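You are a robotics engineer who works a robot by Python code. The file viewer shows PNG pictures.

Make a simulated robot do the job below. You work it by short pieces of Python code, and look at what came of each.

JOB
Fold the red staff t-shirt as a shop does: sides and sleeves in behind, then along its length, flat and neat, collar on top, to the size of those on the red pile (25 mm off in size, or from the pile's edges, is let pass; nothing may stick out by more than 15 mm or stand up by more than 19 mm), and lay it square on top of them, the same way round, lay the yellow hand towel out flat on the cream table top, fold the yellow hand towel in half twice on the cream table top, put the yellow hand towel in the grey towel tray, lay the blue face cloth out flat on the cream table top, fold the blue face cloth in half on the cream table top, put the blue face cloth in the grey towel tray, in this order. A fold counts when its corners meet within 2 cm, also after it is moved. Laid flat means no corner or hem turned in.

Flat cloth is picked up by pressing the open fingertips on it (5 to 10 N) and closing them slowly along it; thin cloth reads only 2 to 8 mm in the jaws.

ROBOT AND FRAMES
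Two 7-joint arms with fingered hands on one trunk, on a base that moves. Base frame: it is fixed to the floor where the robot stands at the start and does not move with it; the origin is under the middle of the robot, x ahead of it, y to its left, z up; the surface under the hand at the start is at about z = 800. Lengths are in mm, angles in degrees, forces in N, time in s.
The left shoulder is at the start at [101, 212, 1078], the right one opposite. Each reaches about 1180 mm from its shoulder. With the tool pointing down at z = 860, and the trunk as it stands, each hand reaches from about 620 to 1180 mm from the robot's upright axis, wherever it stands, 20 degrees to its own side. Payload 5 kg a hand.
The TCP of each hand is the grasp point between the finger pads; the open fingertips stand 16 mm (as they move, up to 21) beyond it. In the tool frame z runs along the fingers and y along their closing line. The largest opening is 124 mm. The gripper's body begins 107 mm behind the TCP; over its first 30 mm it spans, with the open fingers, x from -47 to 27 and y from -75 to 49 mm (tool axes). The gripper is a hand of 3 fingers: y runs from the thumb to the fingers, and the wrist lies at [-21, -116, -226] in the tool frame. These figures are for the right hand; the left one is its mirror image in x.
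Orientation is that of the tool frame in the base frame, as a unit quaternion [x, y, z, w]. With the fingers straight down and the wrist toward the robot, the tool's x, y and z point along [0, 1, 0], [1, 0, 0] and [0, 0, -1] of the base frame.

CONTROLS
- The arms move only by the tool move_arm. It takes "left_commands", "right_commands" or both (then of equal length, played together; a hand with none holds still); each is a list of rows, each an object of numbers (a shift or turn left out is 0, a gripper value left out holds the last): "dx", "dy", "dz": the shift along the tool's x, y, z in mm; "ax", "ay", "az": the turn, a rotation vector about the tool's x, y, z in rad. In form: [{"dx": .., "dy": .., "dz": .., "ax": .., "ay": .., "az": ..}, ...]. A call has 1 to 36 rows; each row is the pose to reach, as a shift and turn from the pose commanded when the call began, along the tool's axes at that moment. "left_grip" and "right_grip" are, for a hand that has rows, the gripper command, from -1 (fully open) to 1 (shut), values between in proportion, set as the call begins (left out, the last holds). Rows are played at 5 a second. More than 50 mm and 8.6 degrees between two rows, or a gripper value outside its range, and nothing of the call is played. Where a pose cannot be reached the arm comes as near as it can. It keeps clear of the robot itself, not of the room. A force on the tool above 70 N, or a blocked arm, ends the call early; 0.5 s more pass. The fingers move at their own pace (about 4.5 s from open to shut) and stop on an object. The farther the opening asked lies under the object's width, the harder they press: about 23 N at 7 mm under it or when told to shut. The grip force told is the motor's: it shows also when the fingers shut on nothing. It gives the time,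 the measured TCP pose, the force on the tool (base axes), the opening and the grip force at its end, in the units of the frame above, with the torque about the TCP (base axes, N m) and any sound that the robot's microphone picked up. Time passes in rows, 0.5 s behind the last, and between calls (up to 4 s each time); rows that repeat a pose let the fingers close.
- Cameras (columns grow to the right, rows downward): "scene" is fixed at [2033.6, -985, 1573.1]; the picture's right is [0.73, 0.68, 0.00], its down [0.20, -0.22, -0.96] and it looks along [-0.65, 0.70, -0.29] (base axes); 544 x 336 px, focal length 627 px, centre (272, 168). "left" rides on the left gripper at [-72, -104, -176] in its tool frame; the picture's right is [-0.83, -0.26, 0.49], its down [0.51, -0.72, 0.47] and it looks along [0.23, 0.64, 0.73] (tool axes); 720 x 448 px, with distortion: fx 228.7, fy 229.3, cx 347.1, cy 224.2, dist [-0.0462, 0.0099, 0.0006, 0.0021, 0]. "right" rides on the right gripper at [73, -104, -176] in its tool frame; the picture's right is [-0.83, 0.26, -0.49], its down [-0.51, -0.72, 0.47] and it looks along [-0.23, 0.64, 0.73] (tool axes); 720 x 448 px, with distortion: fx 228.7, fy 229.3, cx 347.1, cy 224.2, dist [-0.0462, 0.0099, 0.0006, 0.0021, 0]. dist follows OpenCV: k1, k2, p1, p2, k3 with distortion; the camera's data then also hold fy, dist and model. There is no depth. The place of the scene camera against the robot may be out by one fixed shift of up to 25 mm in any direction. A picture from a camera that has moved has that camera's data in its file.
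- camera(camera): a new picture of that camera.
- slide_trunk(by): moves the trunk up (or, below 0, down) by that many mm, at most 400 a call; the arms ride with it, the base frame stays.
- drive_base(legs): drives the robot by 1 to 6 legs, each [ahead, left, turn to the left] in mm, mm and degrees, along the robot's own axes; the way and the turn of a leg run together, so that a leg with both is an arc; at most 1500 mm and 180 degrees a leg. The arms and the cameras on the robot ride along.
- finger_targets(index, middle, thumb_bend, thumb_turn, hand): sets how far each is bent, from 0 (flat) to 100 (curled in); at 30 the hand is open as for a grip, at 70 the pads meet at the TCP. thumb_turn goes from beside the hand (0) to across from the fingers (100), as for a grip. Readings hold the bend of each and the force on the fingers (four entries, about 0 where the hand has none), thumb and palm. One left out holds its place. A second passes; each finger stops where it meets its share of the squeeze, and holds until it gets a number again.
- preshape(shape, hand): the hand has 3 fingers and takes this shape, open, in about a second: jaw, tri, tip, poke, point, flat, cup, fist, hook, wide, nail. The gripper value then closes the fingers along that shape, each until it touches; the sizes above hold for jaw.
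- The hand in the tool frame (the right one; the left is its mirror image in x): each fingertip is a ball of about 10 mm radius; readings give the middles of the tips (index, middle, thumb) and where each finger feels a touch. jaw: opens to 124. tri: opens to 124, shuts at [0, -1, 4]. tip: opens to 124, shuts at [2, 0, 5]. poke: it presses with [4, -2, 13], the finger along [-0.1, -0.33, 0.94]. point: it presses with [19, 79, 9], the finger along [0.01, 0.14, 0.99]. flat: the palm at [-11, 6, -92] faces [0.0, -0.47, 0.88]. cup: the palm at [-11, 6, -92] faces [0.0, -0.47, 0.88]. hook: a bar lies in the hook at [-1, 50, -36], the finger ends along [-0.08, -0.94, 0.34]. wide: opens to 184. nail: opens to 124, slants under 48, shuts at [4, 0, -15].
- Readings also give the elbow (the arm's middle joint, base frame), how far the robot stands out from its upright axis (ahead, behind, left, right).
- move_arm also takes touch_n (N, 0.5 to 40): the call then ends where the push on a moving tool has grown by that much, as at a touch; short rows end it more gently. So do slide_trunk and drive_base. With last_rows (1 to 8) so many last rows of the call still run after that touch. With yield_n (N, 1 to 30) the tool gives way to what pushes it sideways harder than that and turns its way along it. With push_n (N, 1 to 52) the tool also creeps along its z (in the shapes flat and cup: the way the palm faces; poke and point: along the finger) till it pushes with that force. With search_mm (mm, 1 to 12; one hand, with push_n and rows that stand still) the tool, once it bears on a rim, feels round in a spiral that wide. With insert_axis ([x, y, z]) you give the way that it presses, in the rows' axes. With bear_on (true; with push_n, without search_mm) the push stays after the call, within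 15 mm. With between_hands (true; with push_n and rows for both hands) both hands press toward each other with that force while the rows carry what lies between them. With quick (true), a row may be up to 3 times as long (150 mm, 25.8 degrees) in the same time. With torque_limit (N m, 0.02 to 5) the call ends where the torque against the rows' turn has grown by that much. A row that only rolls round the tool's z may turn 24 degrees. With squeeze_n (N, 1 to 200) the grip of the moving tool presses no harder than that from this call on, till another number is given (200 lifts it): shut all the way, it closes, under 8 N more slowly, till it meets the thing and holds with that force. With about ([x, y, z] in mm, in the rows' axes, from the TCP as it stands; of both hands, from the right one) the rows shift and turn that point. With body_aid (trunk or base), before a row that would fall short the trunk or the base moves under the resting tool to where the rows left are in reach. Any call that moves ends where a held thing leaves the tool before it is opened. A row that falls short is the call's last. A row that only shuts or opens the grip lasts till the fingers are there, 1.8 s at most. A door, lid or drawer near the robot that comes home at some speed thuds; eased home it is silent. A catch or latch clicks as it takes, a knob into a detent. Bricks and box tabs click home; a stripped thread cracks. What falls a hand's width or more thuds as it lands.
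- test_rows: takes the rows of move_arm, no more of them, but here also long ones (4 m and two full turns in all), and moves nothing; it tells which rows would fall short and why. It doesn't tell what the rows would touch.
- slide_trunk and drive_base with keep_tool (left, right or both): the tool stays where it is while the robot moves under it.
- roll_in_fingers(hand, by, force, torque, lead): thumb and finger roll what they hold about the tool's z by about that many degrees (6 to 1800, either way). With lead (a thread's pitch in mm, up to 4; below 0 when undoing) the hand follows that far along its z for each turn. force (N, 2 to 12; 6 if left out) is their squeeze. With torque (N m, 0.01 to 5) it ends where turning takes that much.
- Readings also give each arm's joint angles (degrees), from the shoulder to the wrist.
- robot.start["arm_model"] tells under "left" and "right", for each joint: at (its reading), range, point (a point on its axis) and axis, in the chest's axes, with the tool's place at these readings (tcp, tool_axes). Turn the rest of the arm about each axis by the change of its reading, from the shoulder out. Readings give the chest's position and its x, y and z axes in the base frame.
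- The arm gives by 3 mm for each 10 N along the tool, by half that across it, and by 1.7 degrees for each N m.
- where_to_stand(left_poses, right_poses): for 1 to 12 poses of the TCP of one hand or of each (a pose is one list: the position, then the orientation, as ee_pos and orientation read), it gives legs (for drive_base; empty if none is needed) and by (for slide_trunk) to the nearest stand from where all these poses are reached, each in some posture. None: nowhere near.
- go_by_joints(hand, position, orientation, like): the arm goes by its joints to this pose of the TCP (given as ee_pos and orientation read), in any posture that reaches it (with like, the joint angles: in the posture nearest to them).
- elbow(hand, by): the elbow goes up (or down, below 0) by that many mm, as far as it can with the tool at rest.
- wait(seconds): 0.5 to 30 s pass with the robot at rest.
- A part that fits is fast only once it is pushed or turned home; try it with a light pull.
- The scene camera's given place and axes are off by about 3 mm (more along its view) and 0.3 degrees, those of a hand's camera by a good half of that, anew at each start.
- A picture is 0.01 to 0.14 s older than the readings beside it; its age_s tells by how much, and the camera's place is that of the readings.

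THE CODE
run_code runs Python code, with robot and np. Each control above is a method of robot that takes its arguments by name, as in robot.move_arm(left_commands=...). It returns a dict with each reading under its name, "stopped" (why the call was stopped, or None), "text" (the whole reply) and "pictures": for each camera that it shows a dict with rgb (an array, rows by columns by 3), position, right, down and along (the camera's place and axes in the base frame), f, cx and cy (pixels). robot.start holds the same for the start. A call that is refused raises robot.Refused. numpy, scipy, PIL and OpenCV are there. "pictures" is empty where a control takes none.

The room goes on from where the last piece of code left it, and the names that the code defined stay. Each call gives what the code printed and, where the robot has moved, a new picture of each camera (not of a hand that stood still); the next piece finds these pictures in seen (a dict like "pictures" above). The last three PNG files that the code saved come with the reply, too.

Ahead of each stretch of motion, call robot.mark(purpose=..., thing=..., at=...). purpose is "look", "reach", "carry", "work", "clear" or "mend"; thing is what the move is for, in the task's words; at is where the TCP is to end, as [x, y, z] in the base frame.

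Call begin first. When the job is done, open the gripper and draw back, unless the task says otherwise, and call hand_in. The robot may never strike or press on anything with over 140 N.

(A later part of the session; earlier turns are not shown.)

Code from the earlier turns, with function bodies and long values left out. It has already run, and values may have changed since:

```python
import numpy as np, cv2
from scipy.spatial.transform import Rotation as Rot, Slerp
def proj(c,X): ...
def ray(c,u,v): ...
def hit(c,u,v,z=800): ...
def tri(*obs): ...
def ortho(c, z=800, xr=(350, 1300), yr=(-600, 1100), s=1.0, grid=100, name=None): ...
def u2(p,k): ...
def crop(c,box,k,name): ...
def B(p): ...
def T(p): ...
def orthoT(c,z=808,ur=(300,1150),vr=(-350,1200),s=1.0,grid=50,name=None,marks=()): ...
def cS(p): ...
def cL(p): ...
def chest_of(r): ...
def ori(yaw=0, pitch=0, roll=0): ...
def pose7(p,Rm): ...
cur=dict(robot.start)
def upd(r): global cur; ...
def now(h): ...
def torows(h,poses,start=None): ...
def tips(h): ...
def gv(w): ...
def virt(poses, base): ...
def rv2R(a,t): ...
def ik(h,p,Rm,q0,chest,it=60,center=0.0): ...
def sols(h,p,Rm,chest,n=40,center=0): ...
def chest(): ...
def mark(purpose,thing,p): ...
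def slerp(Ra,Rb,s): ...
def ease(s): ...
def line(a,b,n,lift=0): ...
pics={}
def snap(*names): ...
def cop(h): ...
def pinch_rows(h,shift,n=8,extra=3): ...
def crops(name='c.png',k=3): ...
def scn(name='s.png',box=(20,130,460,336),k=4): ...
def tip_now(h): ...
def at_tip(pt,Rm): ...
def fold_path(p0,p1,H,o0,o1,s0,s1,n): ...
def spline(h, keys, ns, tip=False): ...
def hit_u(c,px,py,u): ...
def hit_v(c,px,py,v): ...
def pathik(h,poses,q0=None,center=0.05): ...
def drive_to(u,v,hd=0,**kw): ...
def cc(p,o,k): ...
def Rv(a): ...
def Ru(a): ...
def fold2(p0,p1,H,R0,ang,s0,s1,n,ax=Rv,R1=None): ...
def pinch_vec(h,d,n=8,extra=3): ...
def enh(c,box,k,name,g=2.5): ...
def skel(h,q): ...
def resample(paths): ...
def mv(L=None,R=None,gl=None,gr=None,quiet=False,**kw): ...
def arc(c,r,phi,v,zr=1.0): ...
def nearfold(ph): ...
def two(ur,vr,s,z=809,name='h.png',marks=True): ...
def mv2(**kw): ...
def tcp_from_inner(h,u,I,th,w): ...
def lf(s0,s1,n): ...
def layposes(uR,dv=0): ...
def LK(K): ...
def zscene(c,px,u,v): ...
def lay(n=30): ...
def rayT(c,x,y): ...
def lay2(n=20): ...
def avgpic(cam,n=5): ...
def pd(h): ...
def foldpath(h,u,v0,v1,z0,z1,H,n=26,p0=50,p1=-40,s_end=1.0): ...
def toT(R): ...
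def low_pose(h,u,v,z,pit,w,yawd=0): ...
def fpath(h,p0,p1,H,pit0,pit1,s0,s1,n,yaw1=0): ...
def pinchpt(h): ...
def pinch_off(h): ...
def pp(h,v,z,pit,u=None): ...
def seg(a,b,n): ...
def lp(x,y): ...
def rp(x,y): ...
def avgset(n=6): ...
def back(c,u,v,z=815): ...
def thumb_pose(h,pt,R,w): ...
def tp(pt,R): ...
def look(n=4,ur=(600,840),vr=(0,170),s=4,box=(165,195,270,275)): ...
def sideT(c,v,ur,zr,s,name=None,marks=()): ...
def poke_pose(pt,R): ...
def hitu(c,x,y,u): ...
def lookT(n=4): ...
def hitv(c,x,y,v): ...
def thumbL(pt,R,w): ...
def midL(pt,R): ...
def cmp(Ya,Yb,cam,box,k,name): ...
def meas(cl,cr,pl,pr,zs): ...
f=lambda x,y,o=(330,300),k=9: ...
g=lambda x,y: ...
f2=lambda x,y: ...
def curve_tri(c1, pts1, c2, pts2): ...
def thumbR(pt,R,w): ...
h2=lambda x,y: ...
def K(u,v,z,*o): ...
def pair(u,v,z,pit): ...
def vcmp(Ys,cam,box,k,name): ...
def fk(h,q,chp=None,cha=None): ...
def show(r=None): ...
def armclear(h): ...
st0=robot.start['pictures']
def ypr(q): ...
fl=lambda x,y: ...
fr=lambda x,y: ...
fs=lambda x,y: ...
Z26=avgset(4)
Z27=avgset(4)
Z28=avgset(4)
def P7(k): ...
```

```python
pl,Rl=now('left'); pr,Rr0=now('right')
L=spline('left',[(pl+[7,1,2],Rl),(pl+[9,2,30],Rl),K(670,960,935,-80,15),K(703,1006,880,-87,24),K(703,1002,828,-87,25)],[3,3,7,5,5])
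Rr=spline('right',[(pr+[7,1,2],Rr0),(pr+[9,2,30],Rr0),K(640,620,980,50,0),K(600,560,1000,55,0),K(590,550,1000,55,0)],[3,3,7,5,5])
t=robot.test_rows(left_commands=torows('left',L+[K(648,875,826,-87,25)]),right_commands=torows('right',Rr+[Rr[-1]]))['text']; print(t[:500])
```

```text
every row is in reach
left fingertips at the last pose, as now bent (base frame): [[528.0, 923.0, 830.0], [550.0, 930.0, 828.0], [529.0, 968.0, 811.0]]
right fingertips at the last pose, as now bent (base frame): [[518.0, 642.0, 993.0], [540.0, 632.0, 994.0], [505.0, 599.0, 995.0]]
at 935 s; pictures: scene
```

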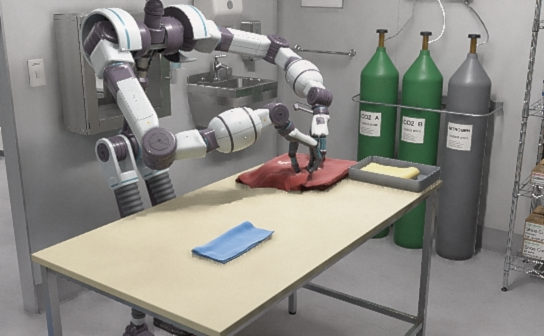

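```python
cs=Z28['scene']
cyl=[T(hit(cs,x,y,0)).round(0) for x,y in [(385,237),(415,248),(462,260)]]; print(cyl)
assert min(c_[1] for c_ in cyl)>1400
mark('mend','red pile',L[-1][0])
mv(L=L[:6],R=Rr[:6])
mv2(L=L[6:],R=Rr[6:],gl=gv(5))
print(armclear('left')); print(armclear('right')); print(tips('left').round())
Z29=avgset(4); pics.update(Z29)
two((380,810),(500,1050),1.45,z=838,name='h.png')
crop(Z29['scene'],(222,112,408,202),7,'b.png')
```

```text
[array([ 345., 2129.,    0.]), array([ 566., 2083.,    0.]), array([ 853., 2086.,    0.])]
t 936.7 stopped: None
  left [627.  861.8 890.5] F [0.2, -0.3, -1.1] w 31.7 g 0.0 q [68, 75, -74, 106, 93, -38, -29] elb [ 191. 1158. 1248.]
  right [670.8 687.3 893.6] F [0.2, -0.3, 0.8] w 30.6 g 0.1 q [61, 14, -61, 97, 37, -69, 16] elb [ 408.  200. 1018.]
t 940.6 stopped: None
  left [ 703.7 1002.3  828.8] F [0.3, 2.3, 0.9] w 5.3 g 0.0 q [68, 50, -62, 36, 136, -92, -114] elb [ 332. 1050. 1144.]
  right [590.3 549.5 998.3] F [0.1, -0.4, 1.1] w 31.5 g 0.1 q [62, 30, -54, 120, 50, -79, 15] elb [ 380.   66. 1053.]
  >> left_touch: [-, [15.1, 26.0, 5.8], -]
[([332.0, 1050.0], 1085), ([466.0, 1104.0], 1017), ([543.0, 1134.0], 985), ([608.0, 1161.0], 965), ([716.0, 1204.0], 930)]
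[([380.0, 66.0], 993), ([436.0, 198.0], 1041), ([468.0, 273.0], 1075), ([496.0, 337.0], 1111), ([541.0, 442.0], 1168)]
[[ 695.  989.  829.]
 [ 720.  992.  830.]
 [ 703. 1014.  820.]]
at 941 s; pictures: scene, right, left, h.png, b.png
```

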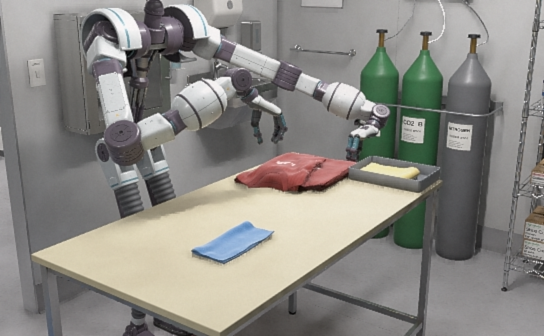

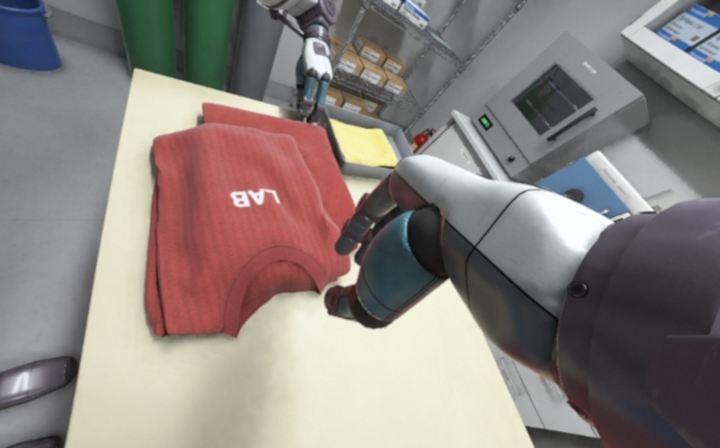

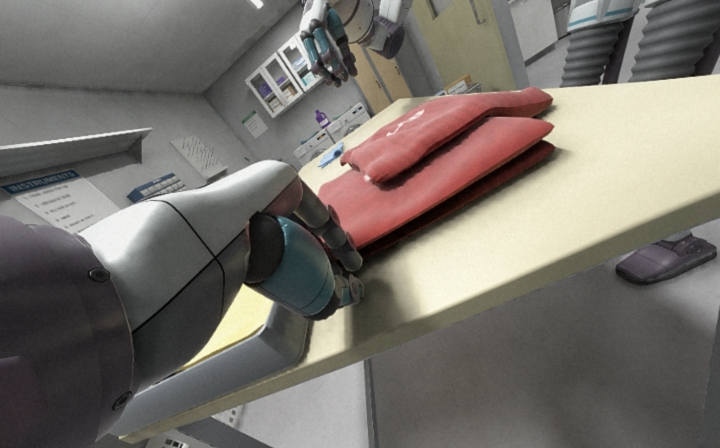

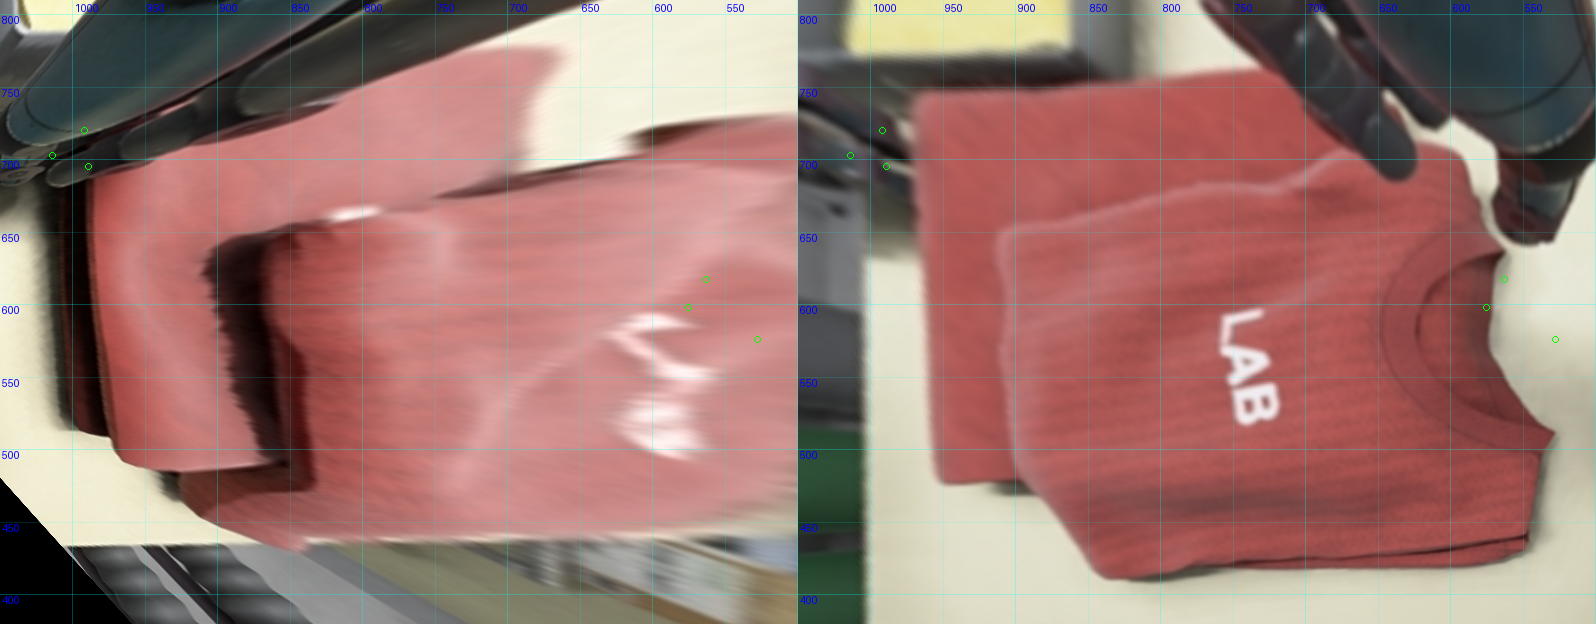

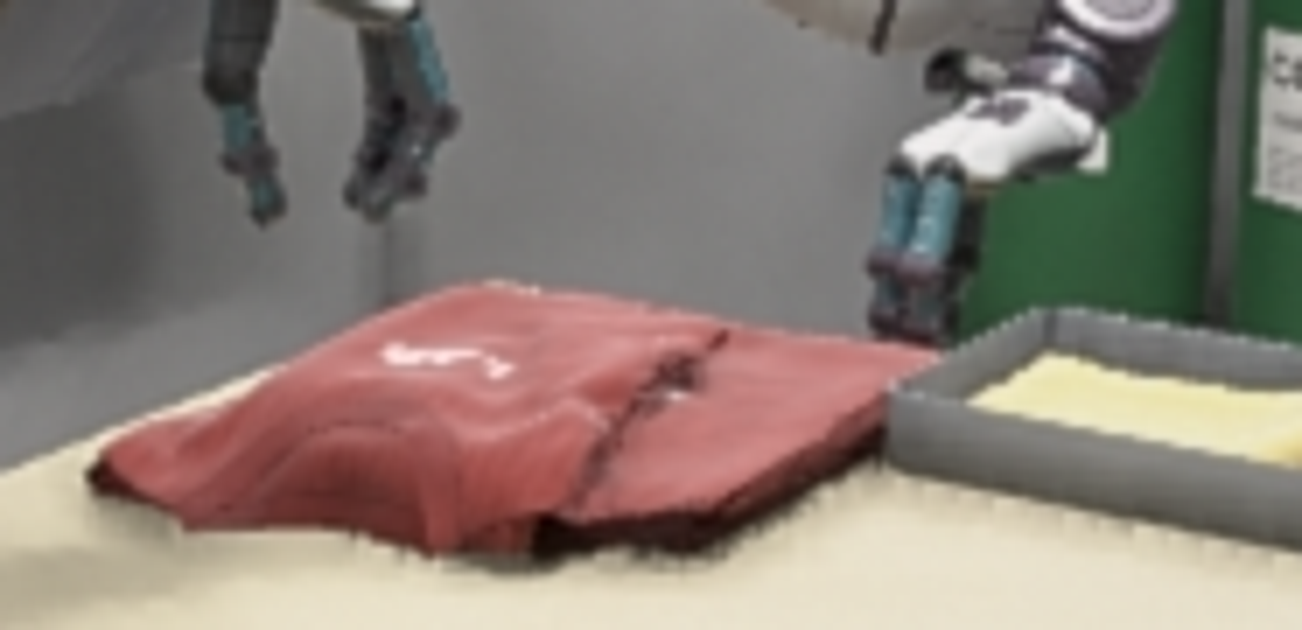

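```python
crop(Z29['left'],(300,70,580,270),5,'a.png')
p,Rm=now('left')
L=seg((p,Rm),p+np.array([-27,-58,-2.]),9)
mark('mend','red pile',L[-1][0])
mv2(L=L,touch_n=15)
print(armclear('left')); print(tips('left').round())
Z30=avgset(4); pics.update(Z30)
orthoT(Z30['right'],838,(330,810),(430,1050),1.6,name='h.png')
crop(Z30['scene'],(212,112,398,202),7,'b.png')
```

```text
t 943.6 stopped: None
  left [676.8 945.2 826.5] F [0.2, 1.9, 0.5] w 5.7 g 0.0 q [62, 56, -61, 56, 139, -81, -108] elb [ 280. 1085. 1145.]
  right [590.6 549.7 998.4] F [0.2, -0.3, 1.0] w 31.5 g 0.0 q [62, 30, -54, 120, 50, -79, 15] elb [ 381.   67. 1052.]
  >> left_touch: [-, [16.3, 31.3, 4.2], -]
[([281.0, 1085.0], 1085), ([423.0, 1107.0], 1016), ([505.0, 1119.0], 983), ([574.0, 1129.0], 963), ([688.0, 1146.0], 927)]
[[668. 932. 827.]
 [694. 933. 826.]
 [676. 956. 818.]]
at 944 s; pictures: scene, left, a.png, h.png, b.png
```

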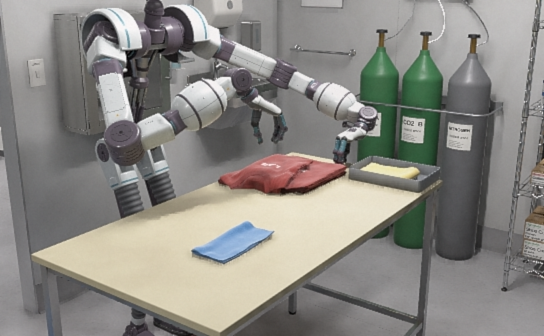

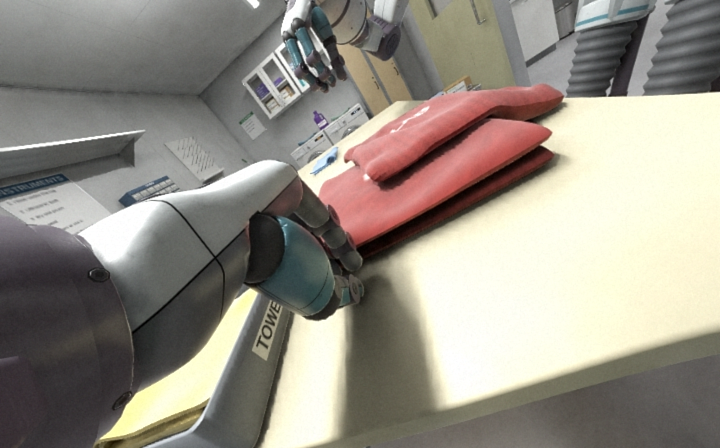

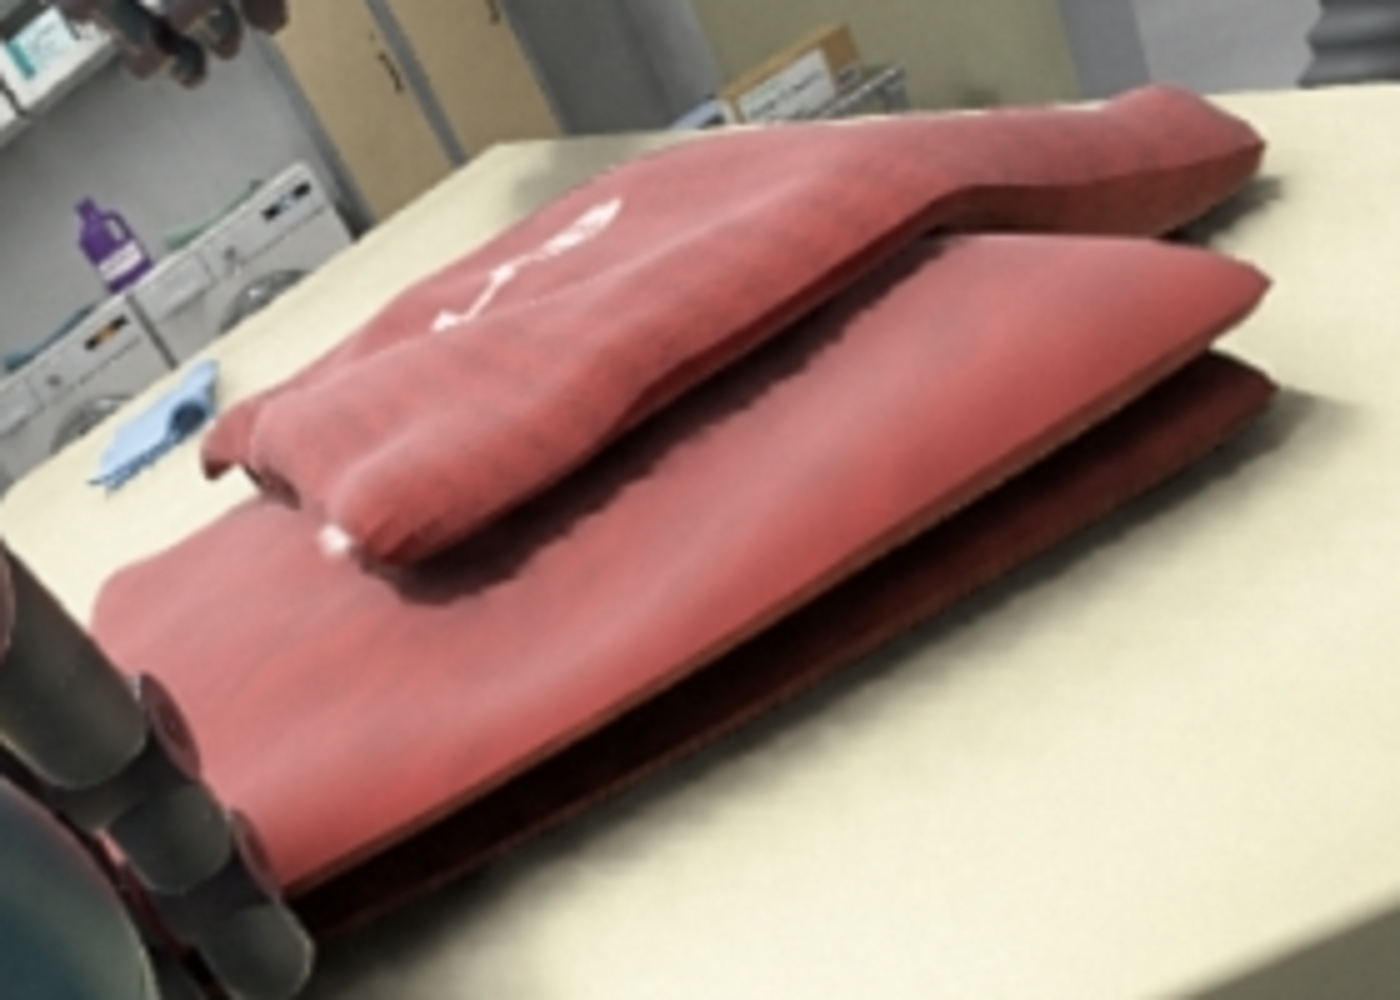

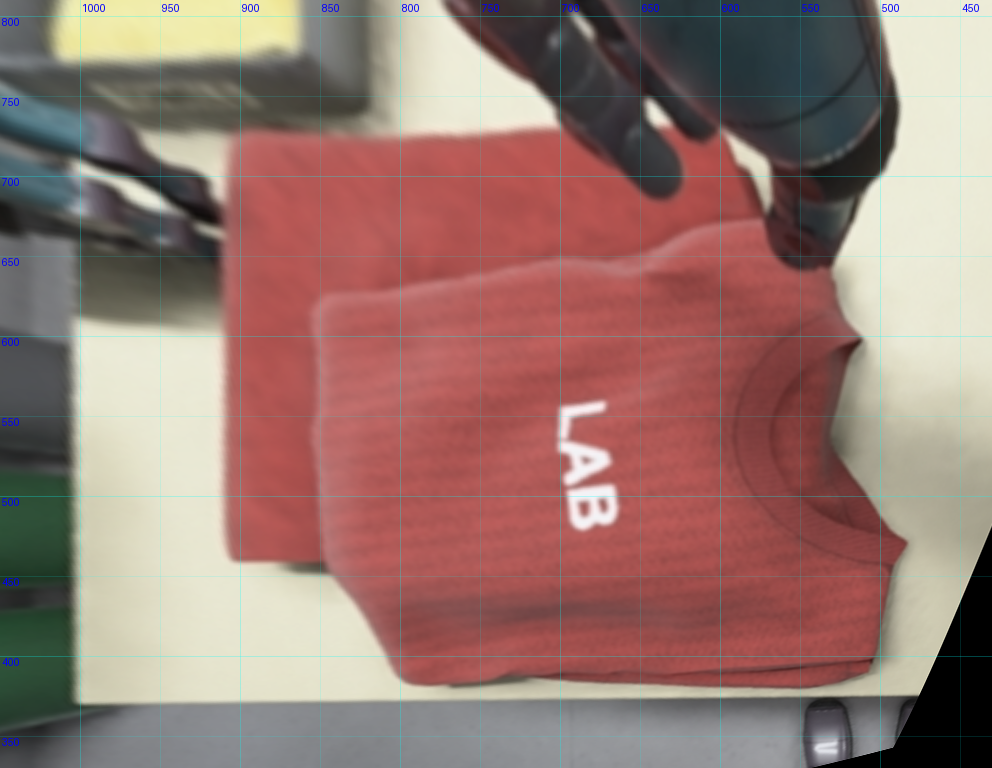

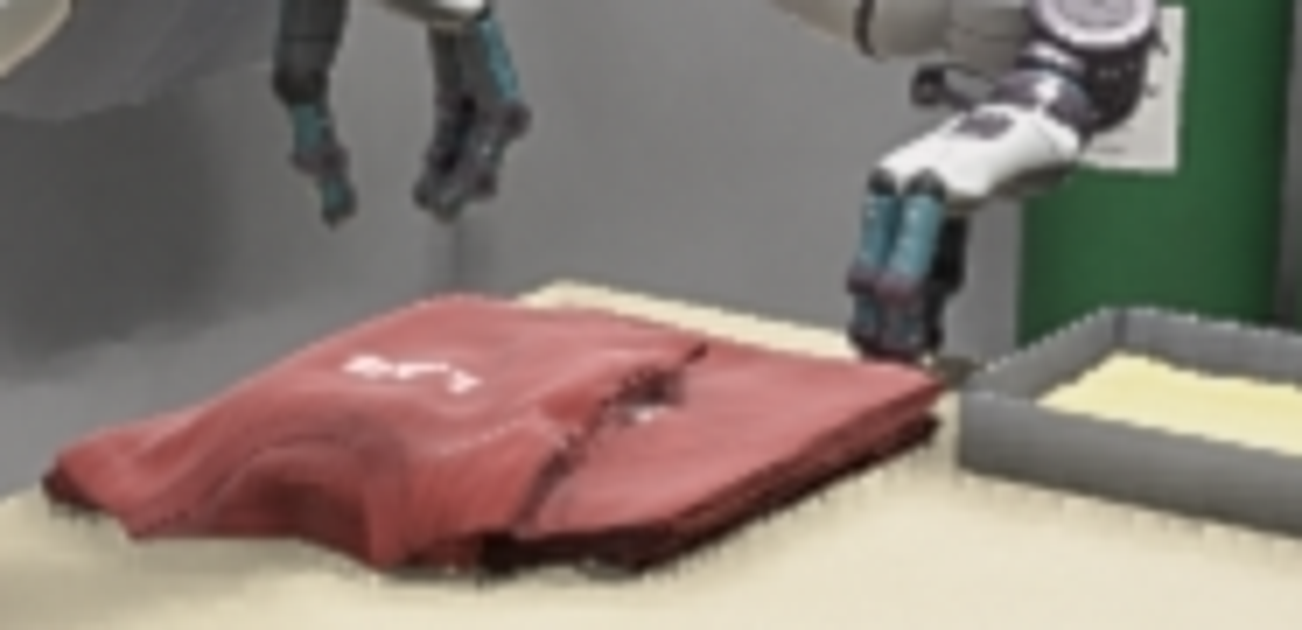

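```python
p,Rm=now('left')
L=seg((p,Rm),p+np.array([-31,-46,0.]),8)
mark('mend','red pile',L[-1][0])
mv2(L=L,touch_n=15)
print(armclear('left')); print(tips('left').round())
Z31=avgset(5); pics.update(Z31)
orthoT(Z31['right'],838,(310,790),(400,1000),1.6,name='h.png')
vcmp([st0,Z31],'scene',(202,142,358,202),8,'b.png')
crop(Z31['left'],(320,60,600,260),5,'a.png')
```

```text
t 947.0 stopped: None
  left [645.2 898.4 826.2] F [0.3, 1.6, -0.5] w 5.9 g 0.1 q [58, 60, -61, 69, 140, -73, -105] elb [ 248. 1106. 1152.]
  right [590.5 550.  998.7] F [0.1, -0.2, 1.0] w 31.5 g 0.0 q [62, 30, -54, 120, 50, -79, 15] elb [ 380.   67. 1053.]
  >> left_touch: [-, [15.0, 28.7, 4.8], -]
[([248.0, 1106.0], 1092), ([391.0, 1104.0], 1021), ([473.0, 1102.0], 987), ([542.0, 1101.0], 965), ([657.0, 1099.0], 927)]
[[637. 885. 826.]
 [662. 886. 826.]
 [644. 909. 818.]]
at 948 s; pictures: scene, left, h.png, b.png, a.png
```

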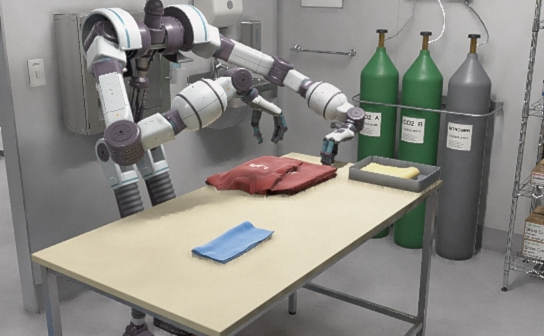

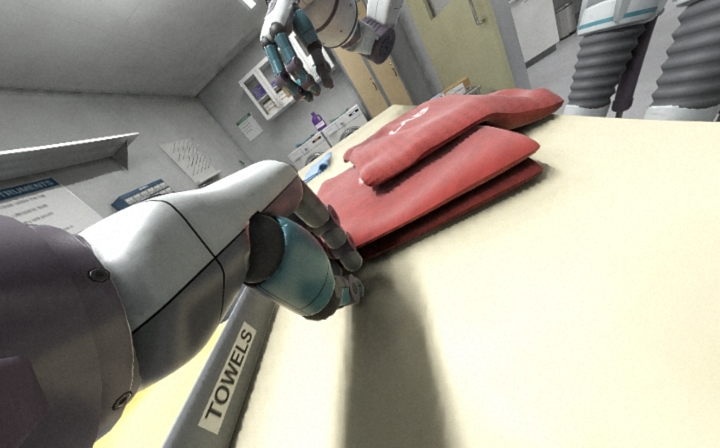

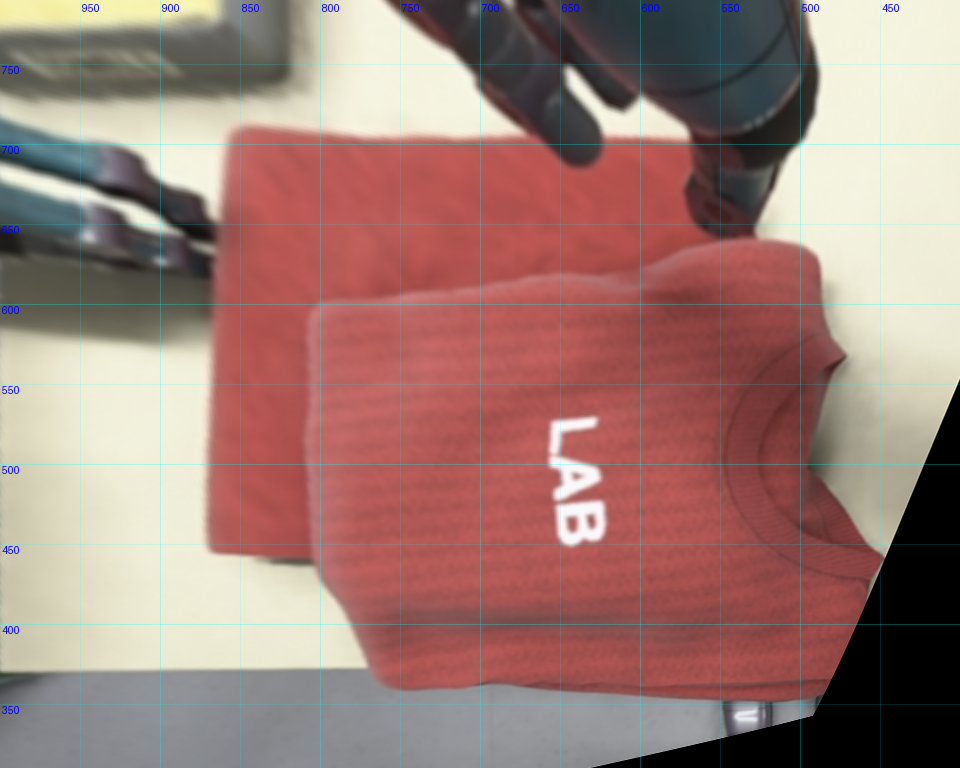

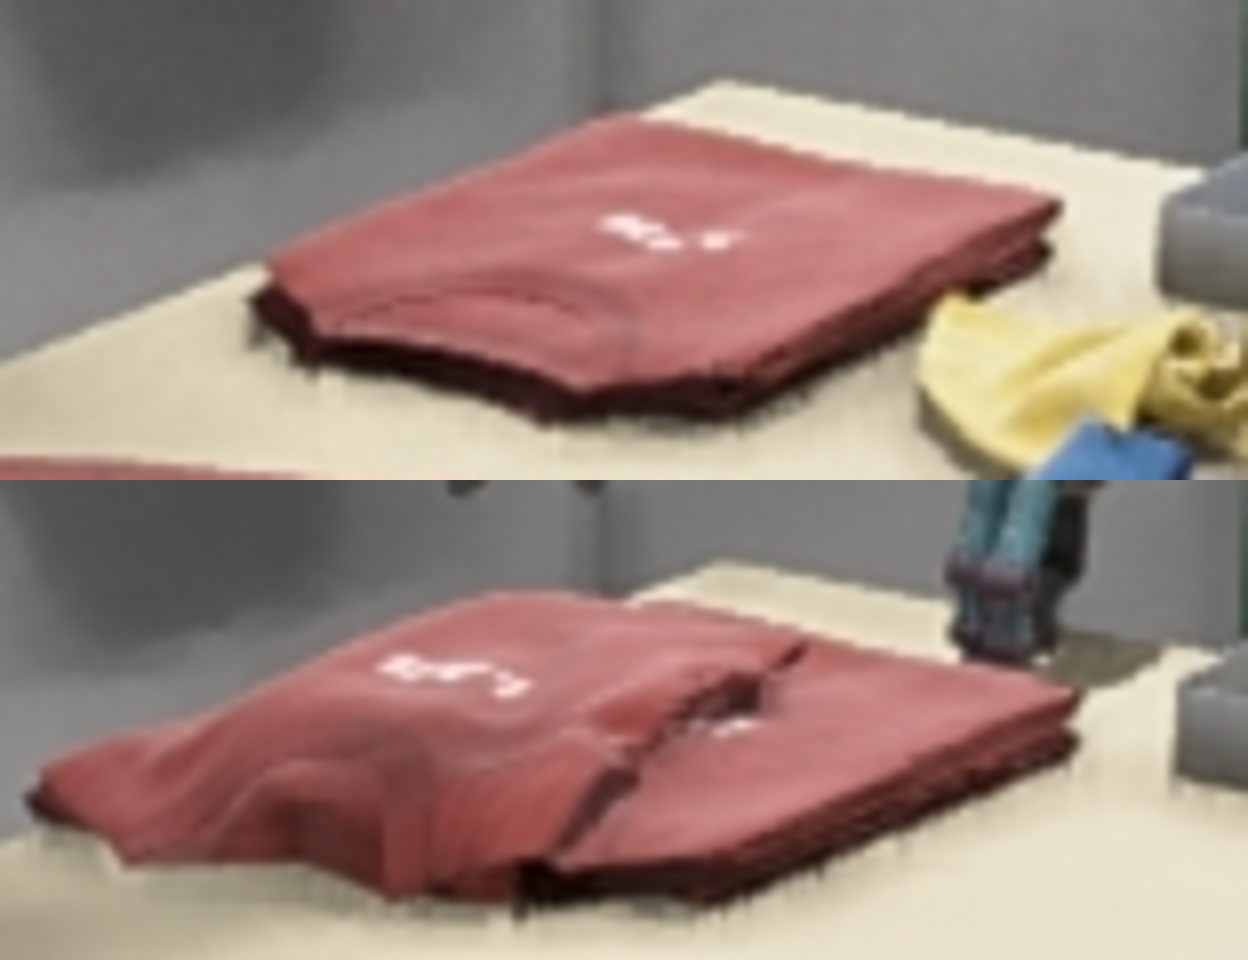

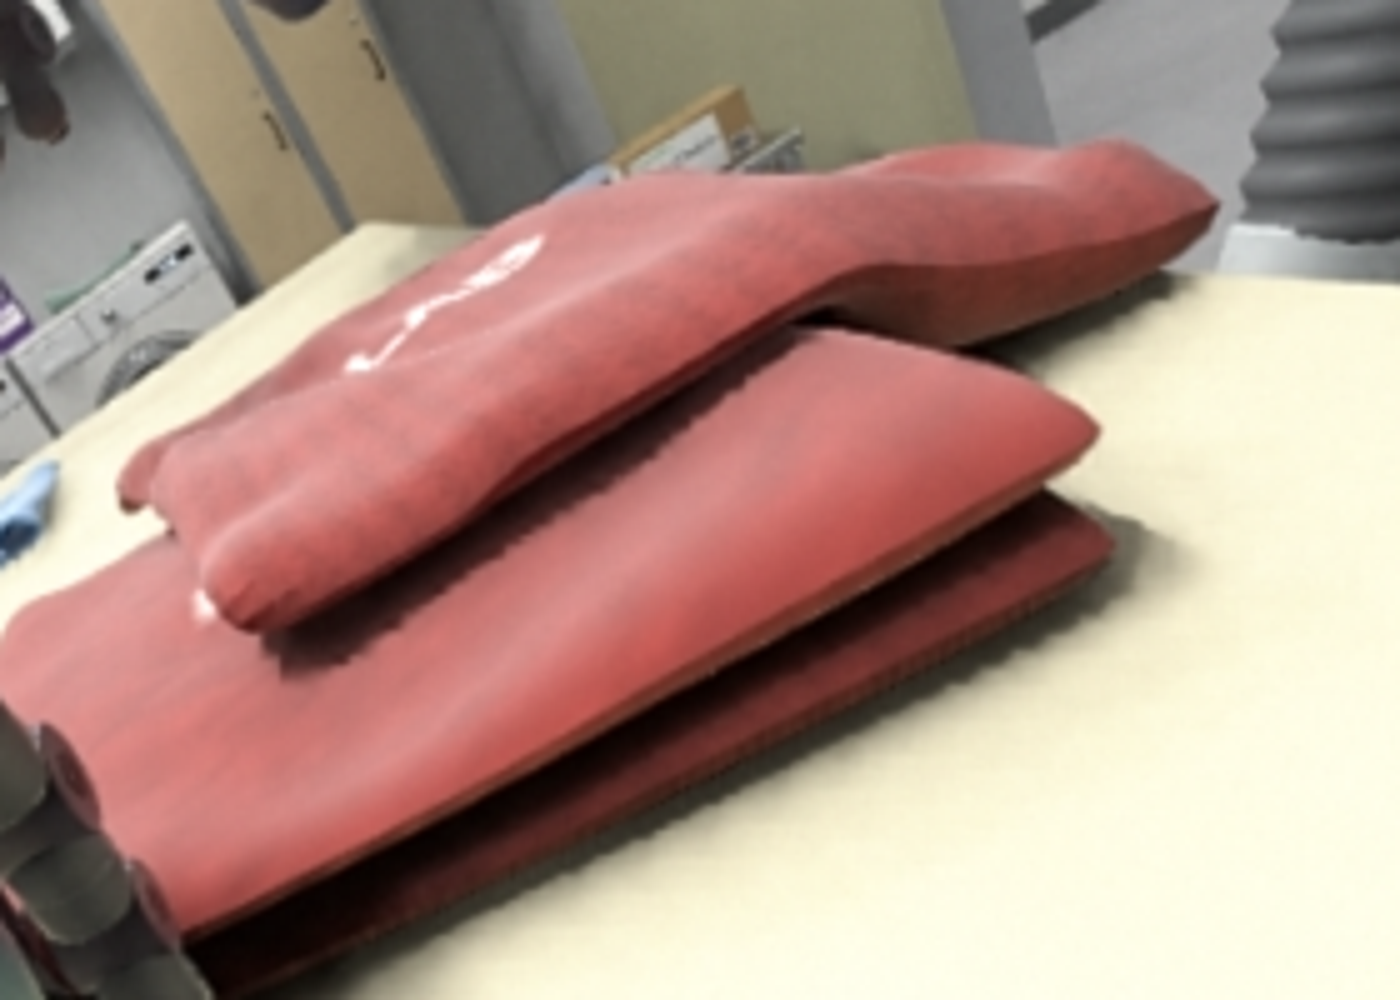

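```python
cl,cr=Z31['left'],Z31['right']
print(T(cl['position']),T(cr['position']))
fl=lambda x,y:f(x,y,(320,60),5)
crop(cr,(60,70,330,230),5,'a.png')
for p_ in [(255,630),(400,565),(500,490),(650,385),(850,265),(1000,262),(1100,243),(1215,208)]:
    print(p_,[np.round(hitv(cl,*fl(*p_),v_)).tolist() for v_ in (775,790)])
print('pile apex',[np.round(hitv(cl,*fl(*p_),v_)).tolist() for p_,v_ in (((1100,430),868),((200,935),862))])
```

```text
[ 564.58484216 1063.82735254  942.5       ] [ 471.60980739  505.77984299 1174.9       ]
(255, 630) [[598.0, 775.0, 844.0], [596.0, 790.0, 849.0]]
(400, 565) [[558.0, 775.0, 838.0], [558.0, 790.0, 844.0]]
(500, 490) [[528.0, 775.0, 842.0], [530.0, 790.0, 847.0]]
(650, 385) [[487.0, 775.0, 845.0], [491.0, 790.0, 850.0]]
(850, 265) [[438.0, 775.0, 845.0], [444.0, 790.0, 850.0]]
(1000, 262) [[408.0, 775.0, 827.0], [416.0, 790.0, 833.0]]
(1100, 243) [[388.0, 775.0, 818.0], [397.0, 790.0, 825.0]]
(1215, 208) [[364.0, 775.0, 811.0], [374.0, 790.0, 818.0]]
pile apex [[451.0, 868.0, 829.0], [632.0, 862.0, 822.0]]
at 948 s; pictures: a.png
```

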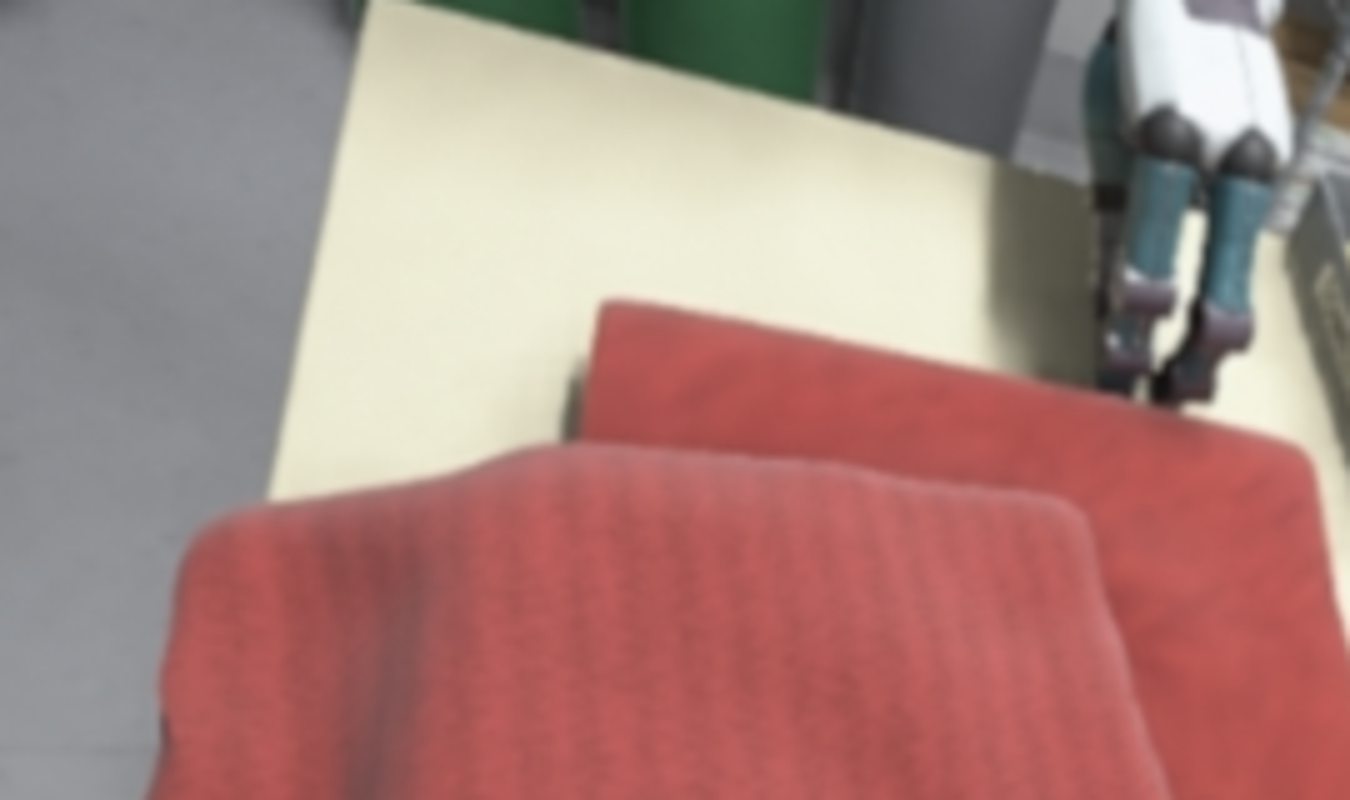

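```python
def fingR(pt,R,w): return (np.array(pt,float)-toT(R)@np.array([-3.5,w/2+10.3,4.8]),R)
Lh=[K(640,925,850,-88,28),thumbL((580,880,862),ori(-88,45),50)]
for pit in (-42,-52,-60):
    Rk=[K(480,720,980,80,-10),fingR((405,815,880),ori(90,-42),46),fingR((405,810,815),ori(90,-42),46),fingR((405,752,815),ori(90,-42),46),fingR((405,750,850),ori(90,pit),46),K(420,755,920,90,-40)]
    t=robot.test_rows(left_commands=torows('left',Lh+[Lh[-1]]*4),right_commands=torows('right',Rk))['text']; print(pit,t[:420].replace('\n',' '))
Lk=[Lh[1],K(590,770,900,-90,45),K(590,640,1100,-90,10),K(651,450,1191,-90,0),K(655,671,1047,-90,10),K(652,779,984,-90,21),K(650,863,876,-90,38)]
Rk=[K(480,720,980,80,-10),K(410,760,900,90,-45),K(410,640,1100,90,-10),K(466,450,1191,90,0),K(470,671,1047,90,-10),K(467,779,984,90,-21),K(465,863,876,90,-38)]
print(robot.test_rows(left_commands=torows('left',Lk),right_commands=torows('right',Rk))['text'][:700])
```

```text
-42 every row is in reach left fingertips at the last pose, as now bent (base frame): [[462.0, 910.0, 895.0], [487.0, 914.0, 895.0], [468.0, 931.0, 879.0]] right fingertips at the last pose, as now bent (base frame): [[311.0, 817.0, 901.0], [335.0, 820.0, 900.0], [325.0, 779.0, 935.0]]
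-52 every row is in reach left fingertips at the last pose, as now bent (base frame): [[462.0, 910.0, 895.0], [487.0, 914.0, 895.0], [468.0, 931.0, 879.0]] right fingertips at the last pose, as now bent (base frame): [[311.0, 817.0, 901.0], [335.0, 820.0, 900.0], [325.0, 779.0, 935.0]]
-60 every row is in reach left fingertips at the last pose, as now bent (base frame): [[462.0, 910.0, 895.0], [487.0, 914.0, 895.0], [468.0, 931.0, 879.0]] right fingertips at the last pose, as now bent (base frame): [[311.0, 817.0, 901.0], [335.0, 820.0, 900.0], [325.0, 779.0, 935.0]]
every row is in reach
left fingertips at the last pose, as now bent (base frame): [[530.0, 924.0, 879.0], [554.0, 927.0, 879.0], [536.0, 946.0, 865.0]]
right fingertips at the last pose, as now bent (base frame): [[342.0, 930.0, 858.0], [366.0, 934.0, 857.0], [356.0, 891.0, 890.0]]
at 948 s; pictures: scene
```

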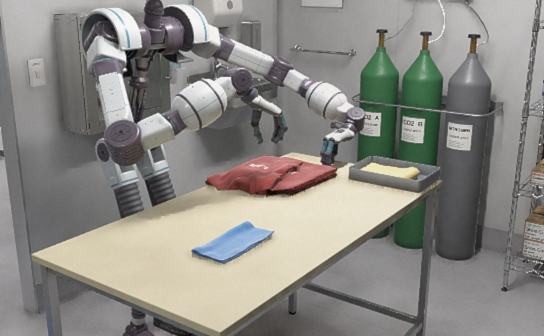

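```python
pl,Rl=now('left')
L=spline('left',[(pl+[0,22,6],Rl),K(635,935,880,-88,32),thumbL((600,900,868),ori(-88,42),50)],[3,5,12])
Rr=spline('right',[K(490,700,975,78,-12),fingR((404,815,885),ori(90,-38),46),fingR((404,812,821),ori(90,-40),46)],[7,7,6])
t=robot.test_rows(left_commands=torows('left',L),right_commands=torows('right',Rr))['text']; print(t[:200])
assert t.startswith('every')
mark('mend','red staff t-shirt',Rr[-1][0])
mv2(L=L[:3],R=Rr[:3],gr=gv(46))
mv2(L=L[3:],R=Rr[3:],gl=gv(50))
print(armclear('left')); print(armclear('right')); print(tips('left').round(),tips('right').round())
Z32=avgset(5); pics.update(Z32)
crop(Z32['left'],(320,40,620,260),5,'a.png')
crop(Z32['right'],(120,140,440,400),4,'b.png')
```

```text
every row is in reach
left fingertips at the last pose, as now bent (base frame): [[480.0, 931.0, 899.0], [505.0, 935.0, 899.0], [486.0, 952.0, 884.0]]
right fingertips at the last pose, as now bent (
t 948.9 stopped: None
  left [645.7 920.7 831.6] F [-0.3, -0.2, -1.3] w 6.3 g 0.1 q [58, 61, -60, 67, 140, -76, -106] elb [ 248. 1108. 1155.]
  right [561.1 597.8 993.2] F [-0.2, -0.3, 1.2] w 44.5 g 0.1 q [64, 25, -58, 119, 52, -82, 12] elb [ 403.  108. 1052.]
t 952.7 stopped: None
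  left [600.9 875.9 895.2] F [-0.6, 0.3, -2.1] w 49.6 g 0.0 q [41, 61, -39, 75, 148, -81, -105] elb [ 191. 1113. 1120.]
  right [401.1 789.9 846.6] F [0.5, -0.4, 1.4] w 44.5 g 0.1 q [76, -10, -94, 88, 61, -94, 9] elb [ 461.  402. 1103.]
[([191.0, 1113.0], 1060), ([338.0, 1113.0], 1000), ([423.0, 1113.0], 974), ([495.0, 1114.0], 958), ([613.0, 1114.0], 930)]
[([461.0, 403.0], 1043), ([447.0, 557.0], 1028), ([439.0, 646.0], 1026), ([433.0, 721.0], 1032), ([422.0, 844.0], 1039)]
[[592. 848. 914.]
 [618. 849. 915.]
 [601. 900. 869.]] [[392. 811. 822.]
 [416. 812. 821.]
 [401. 761. 866.]]
at 953 s; pictures: scene, right, left, a.png, b.png
```

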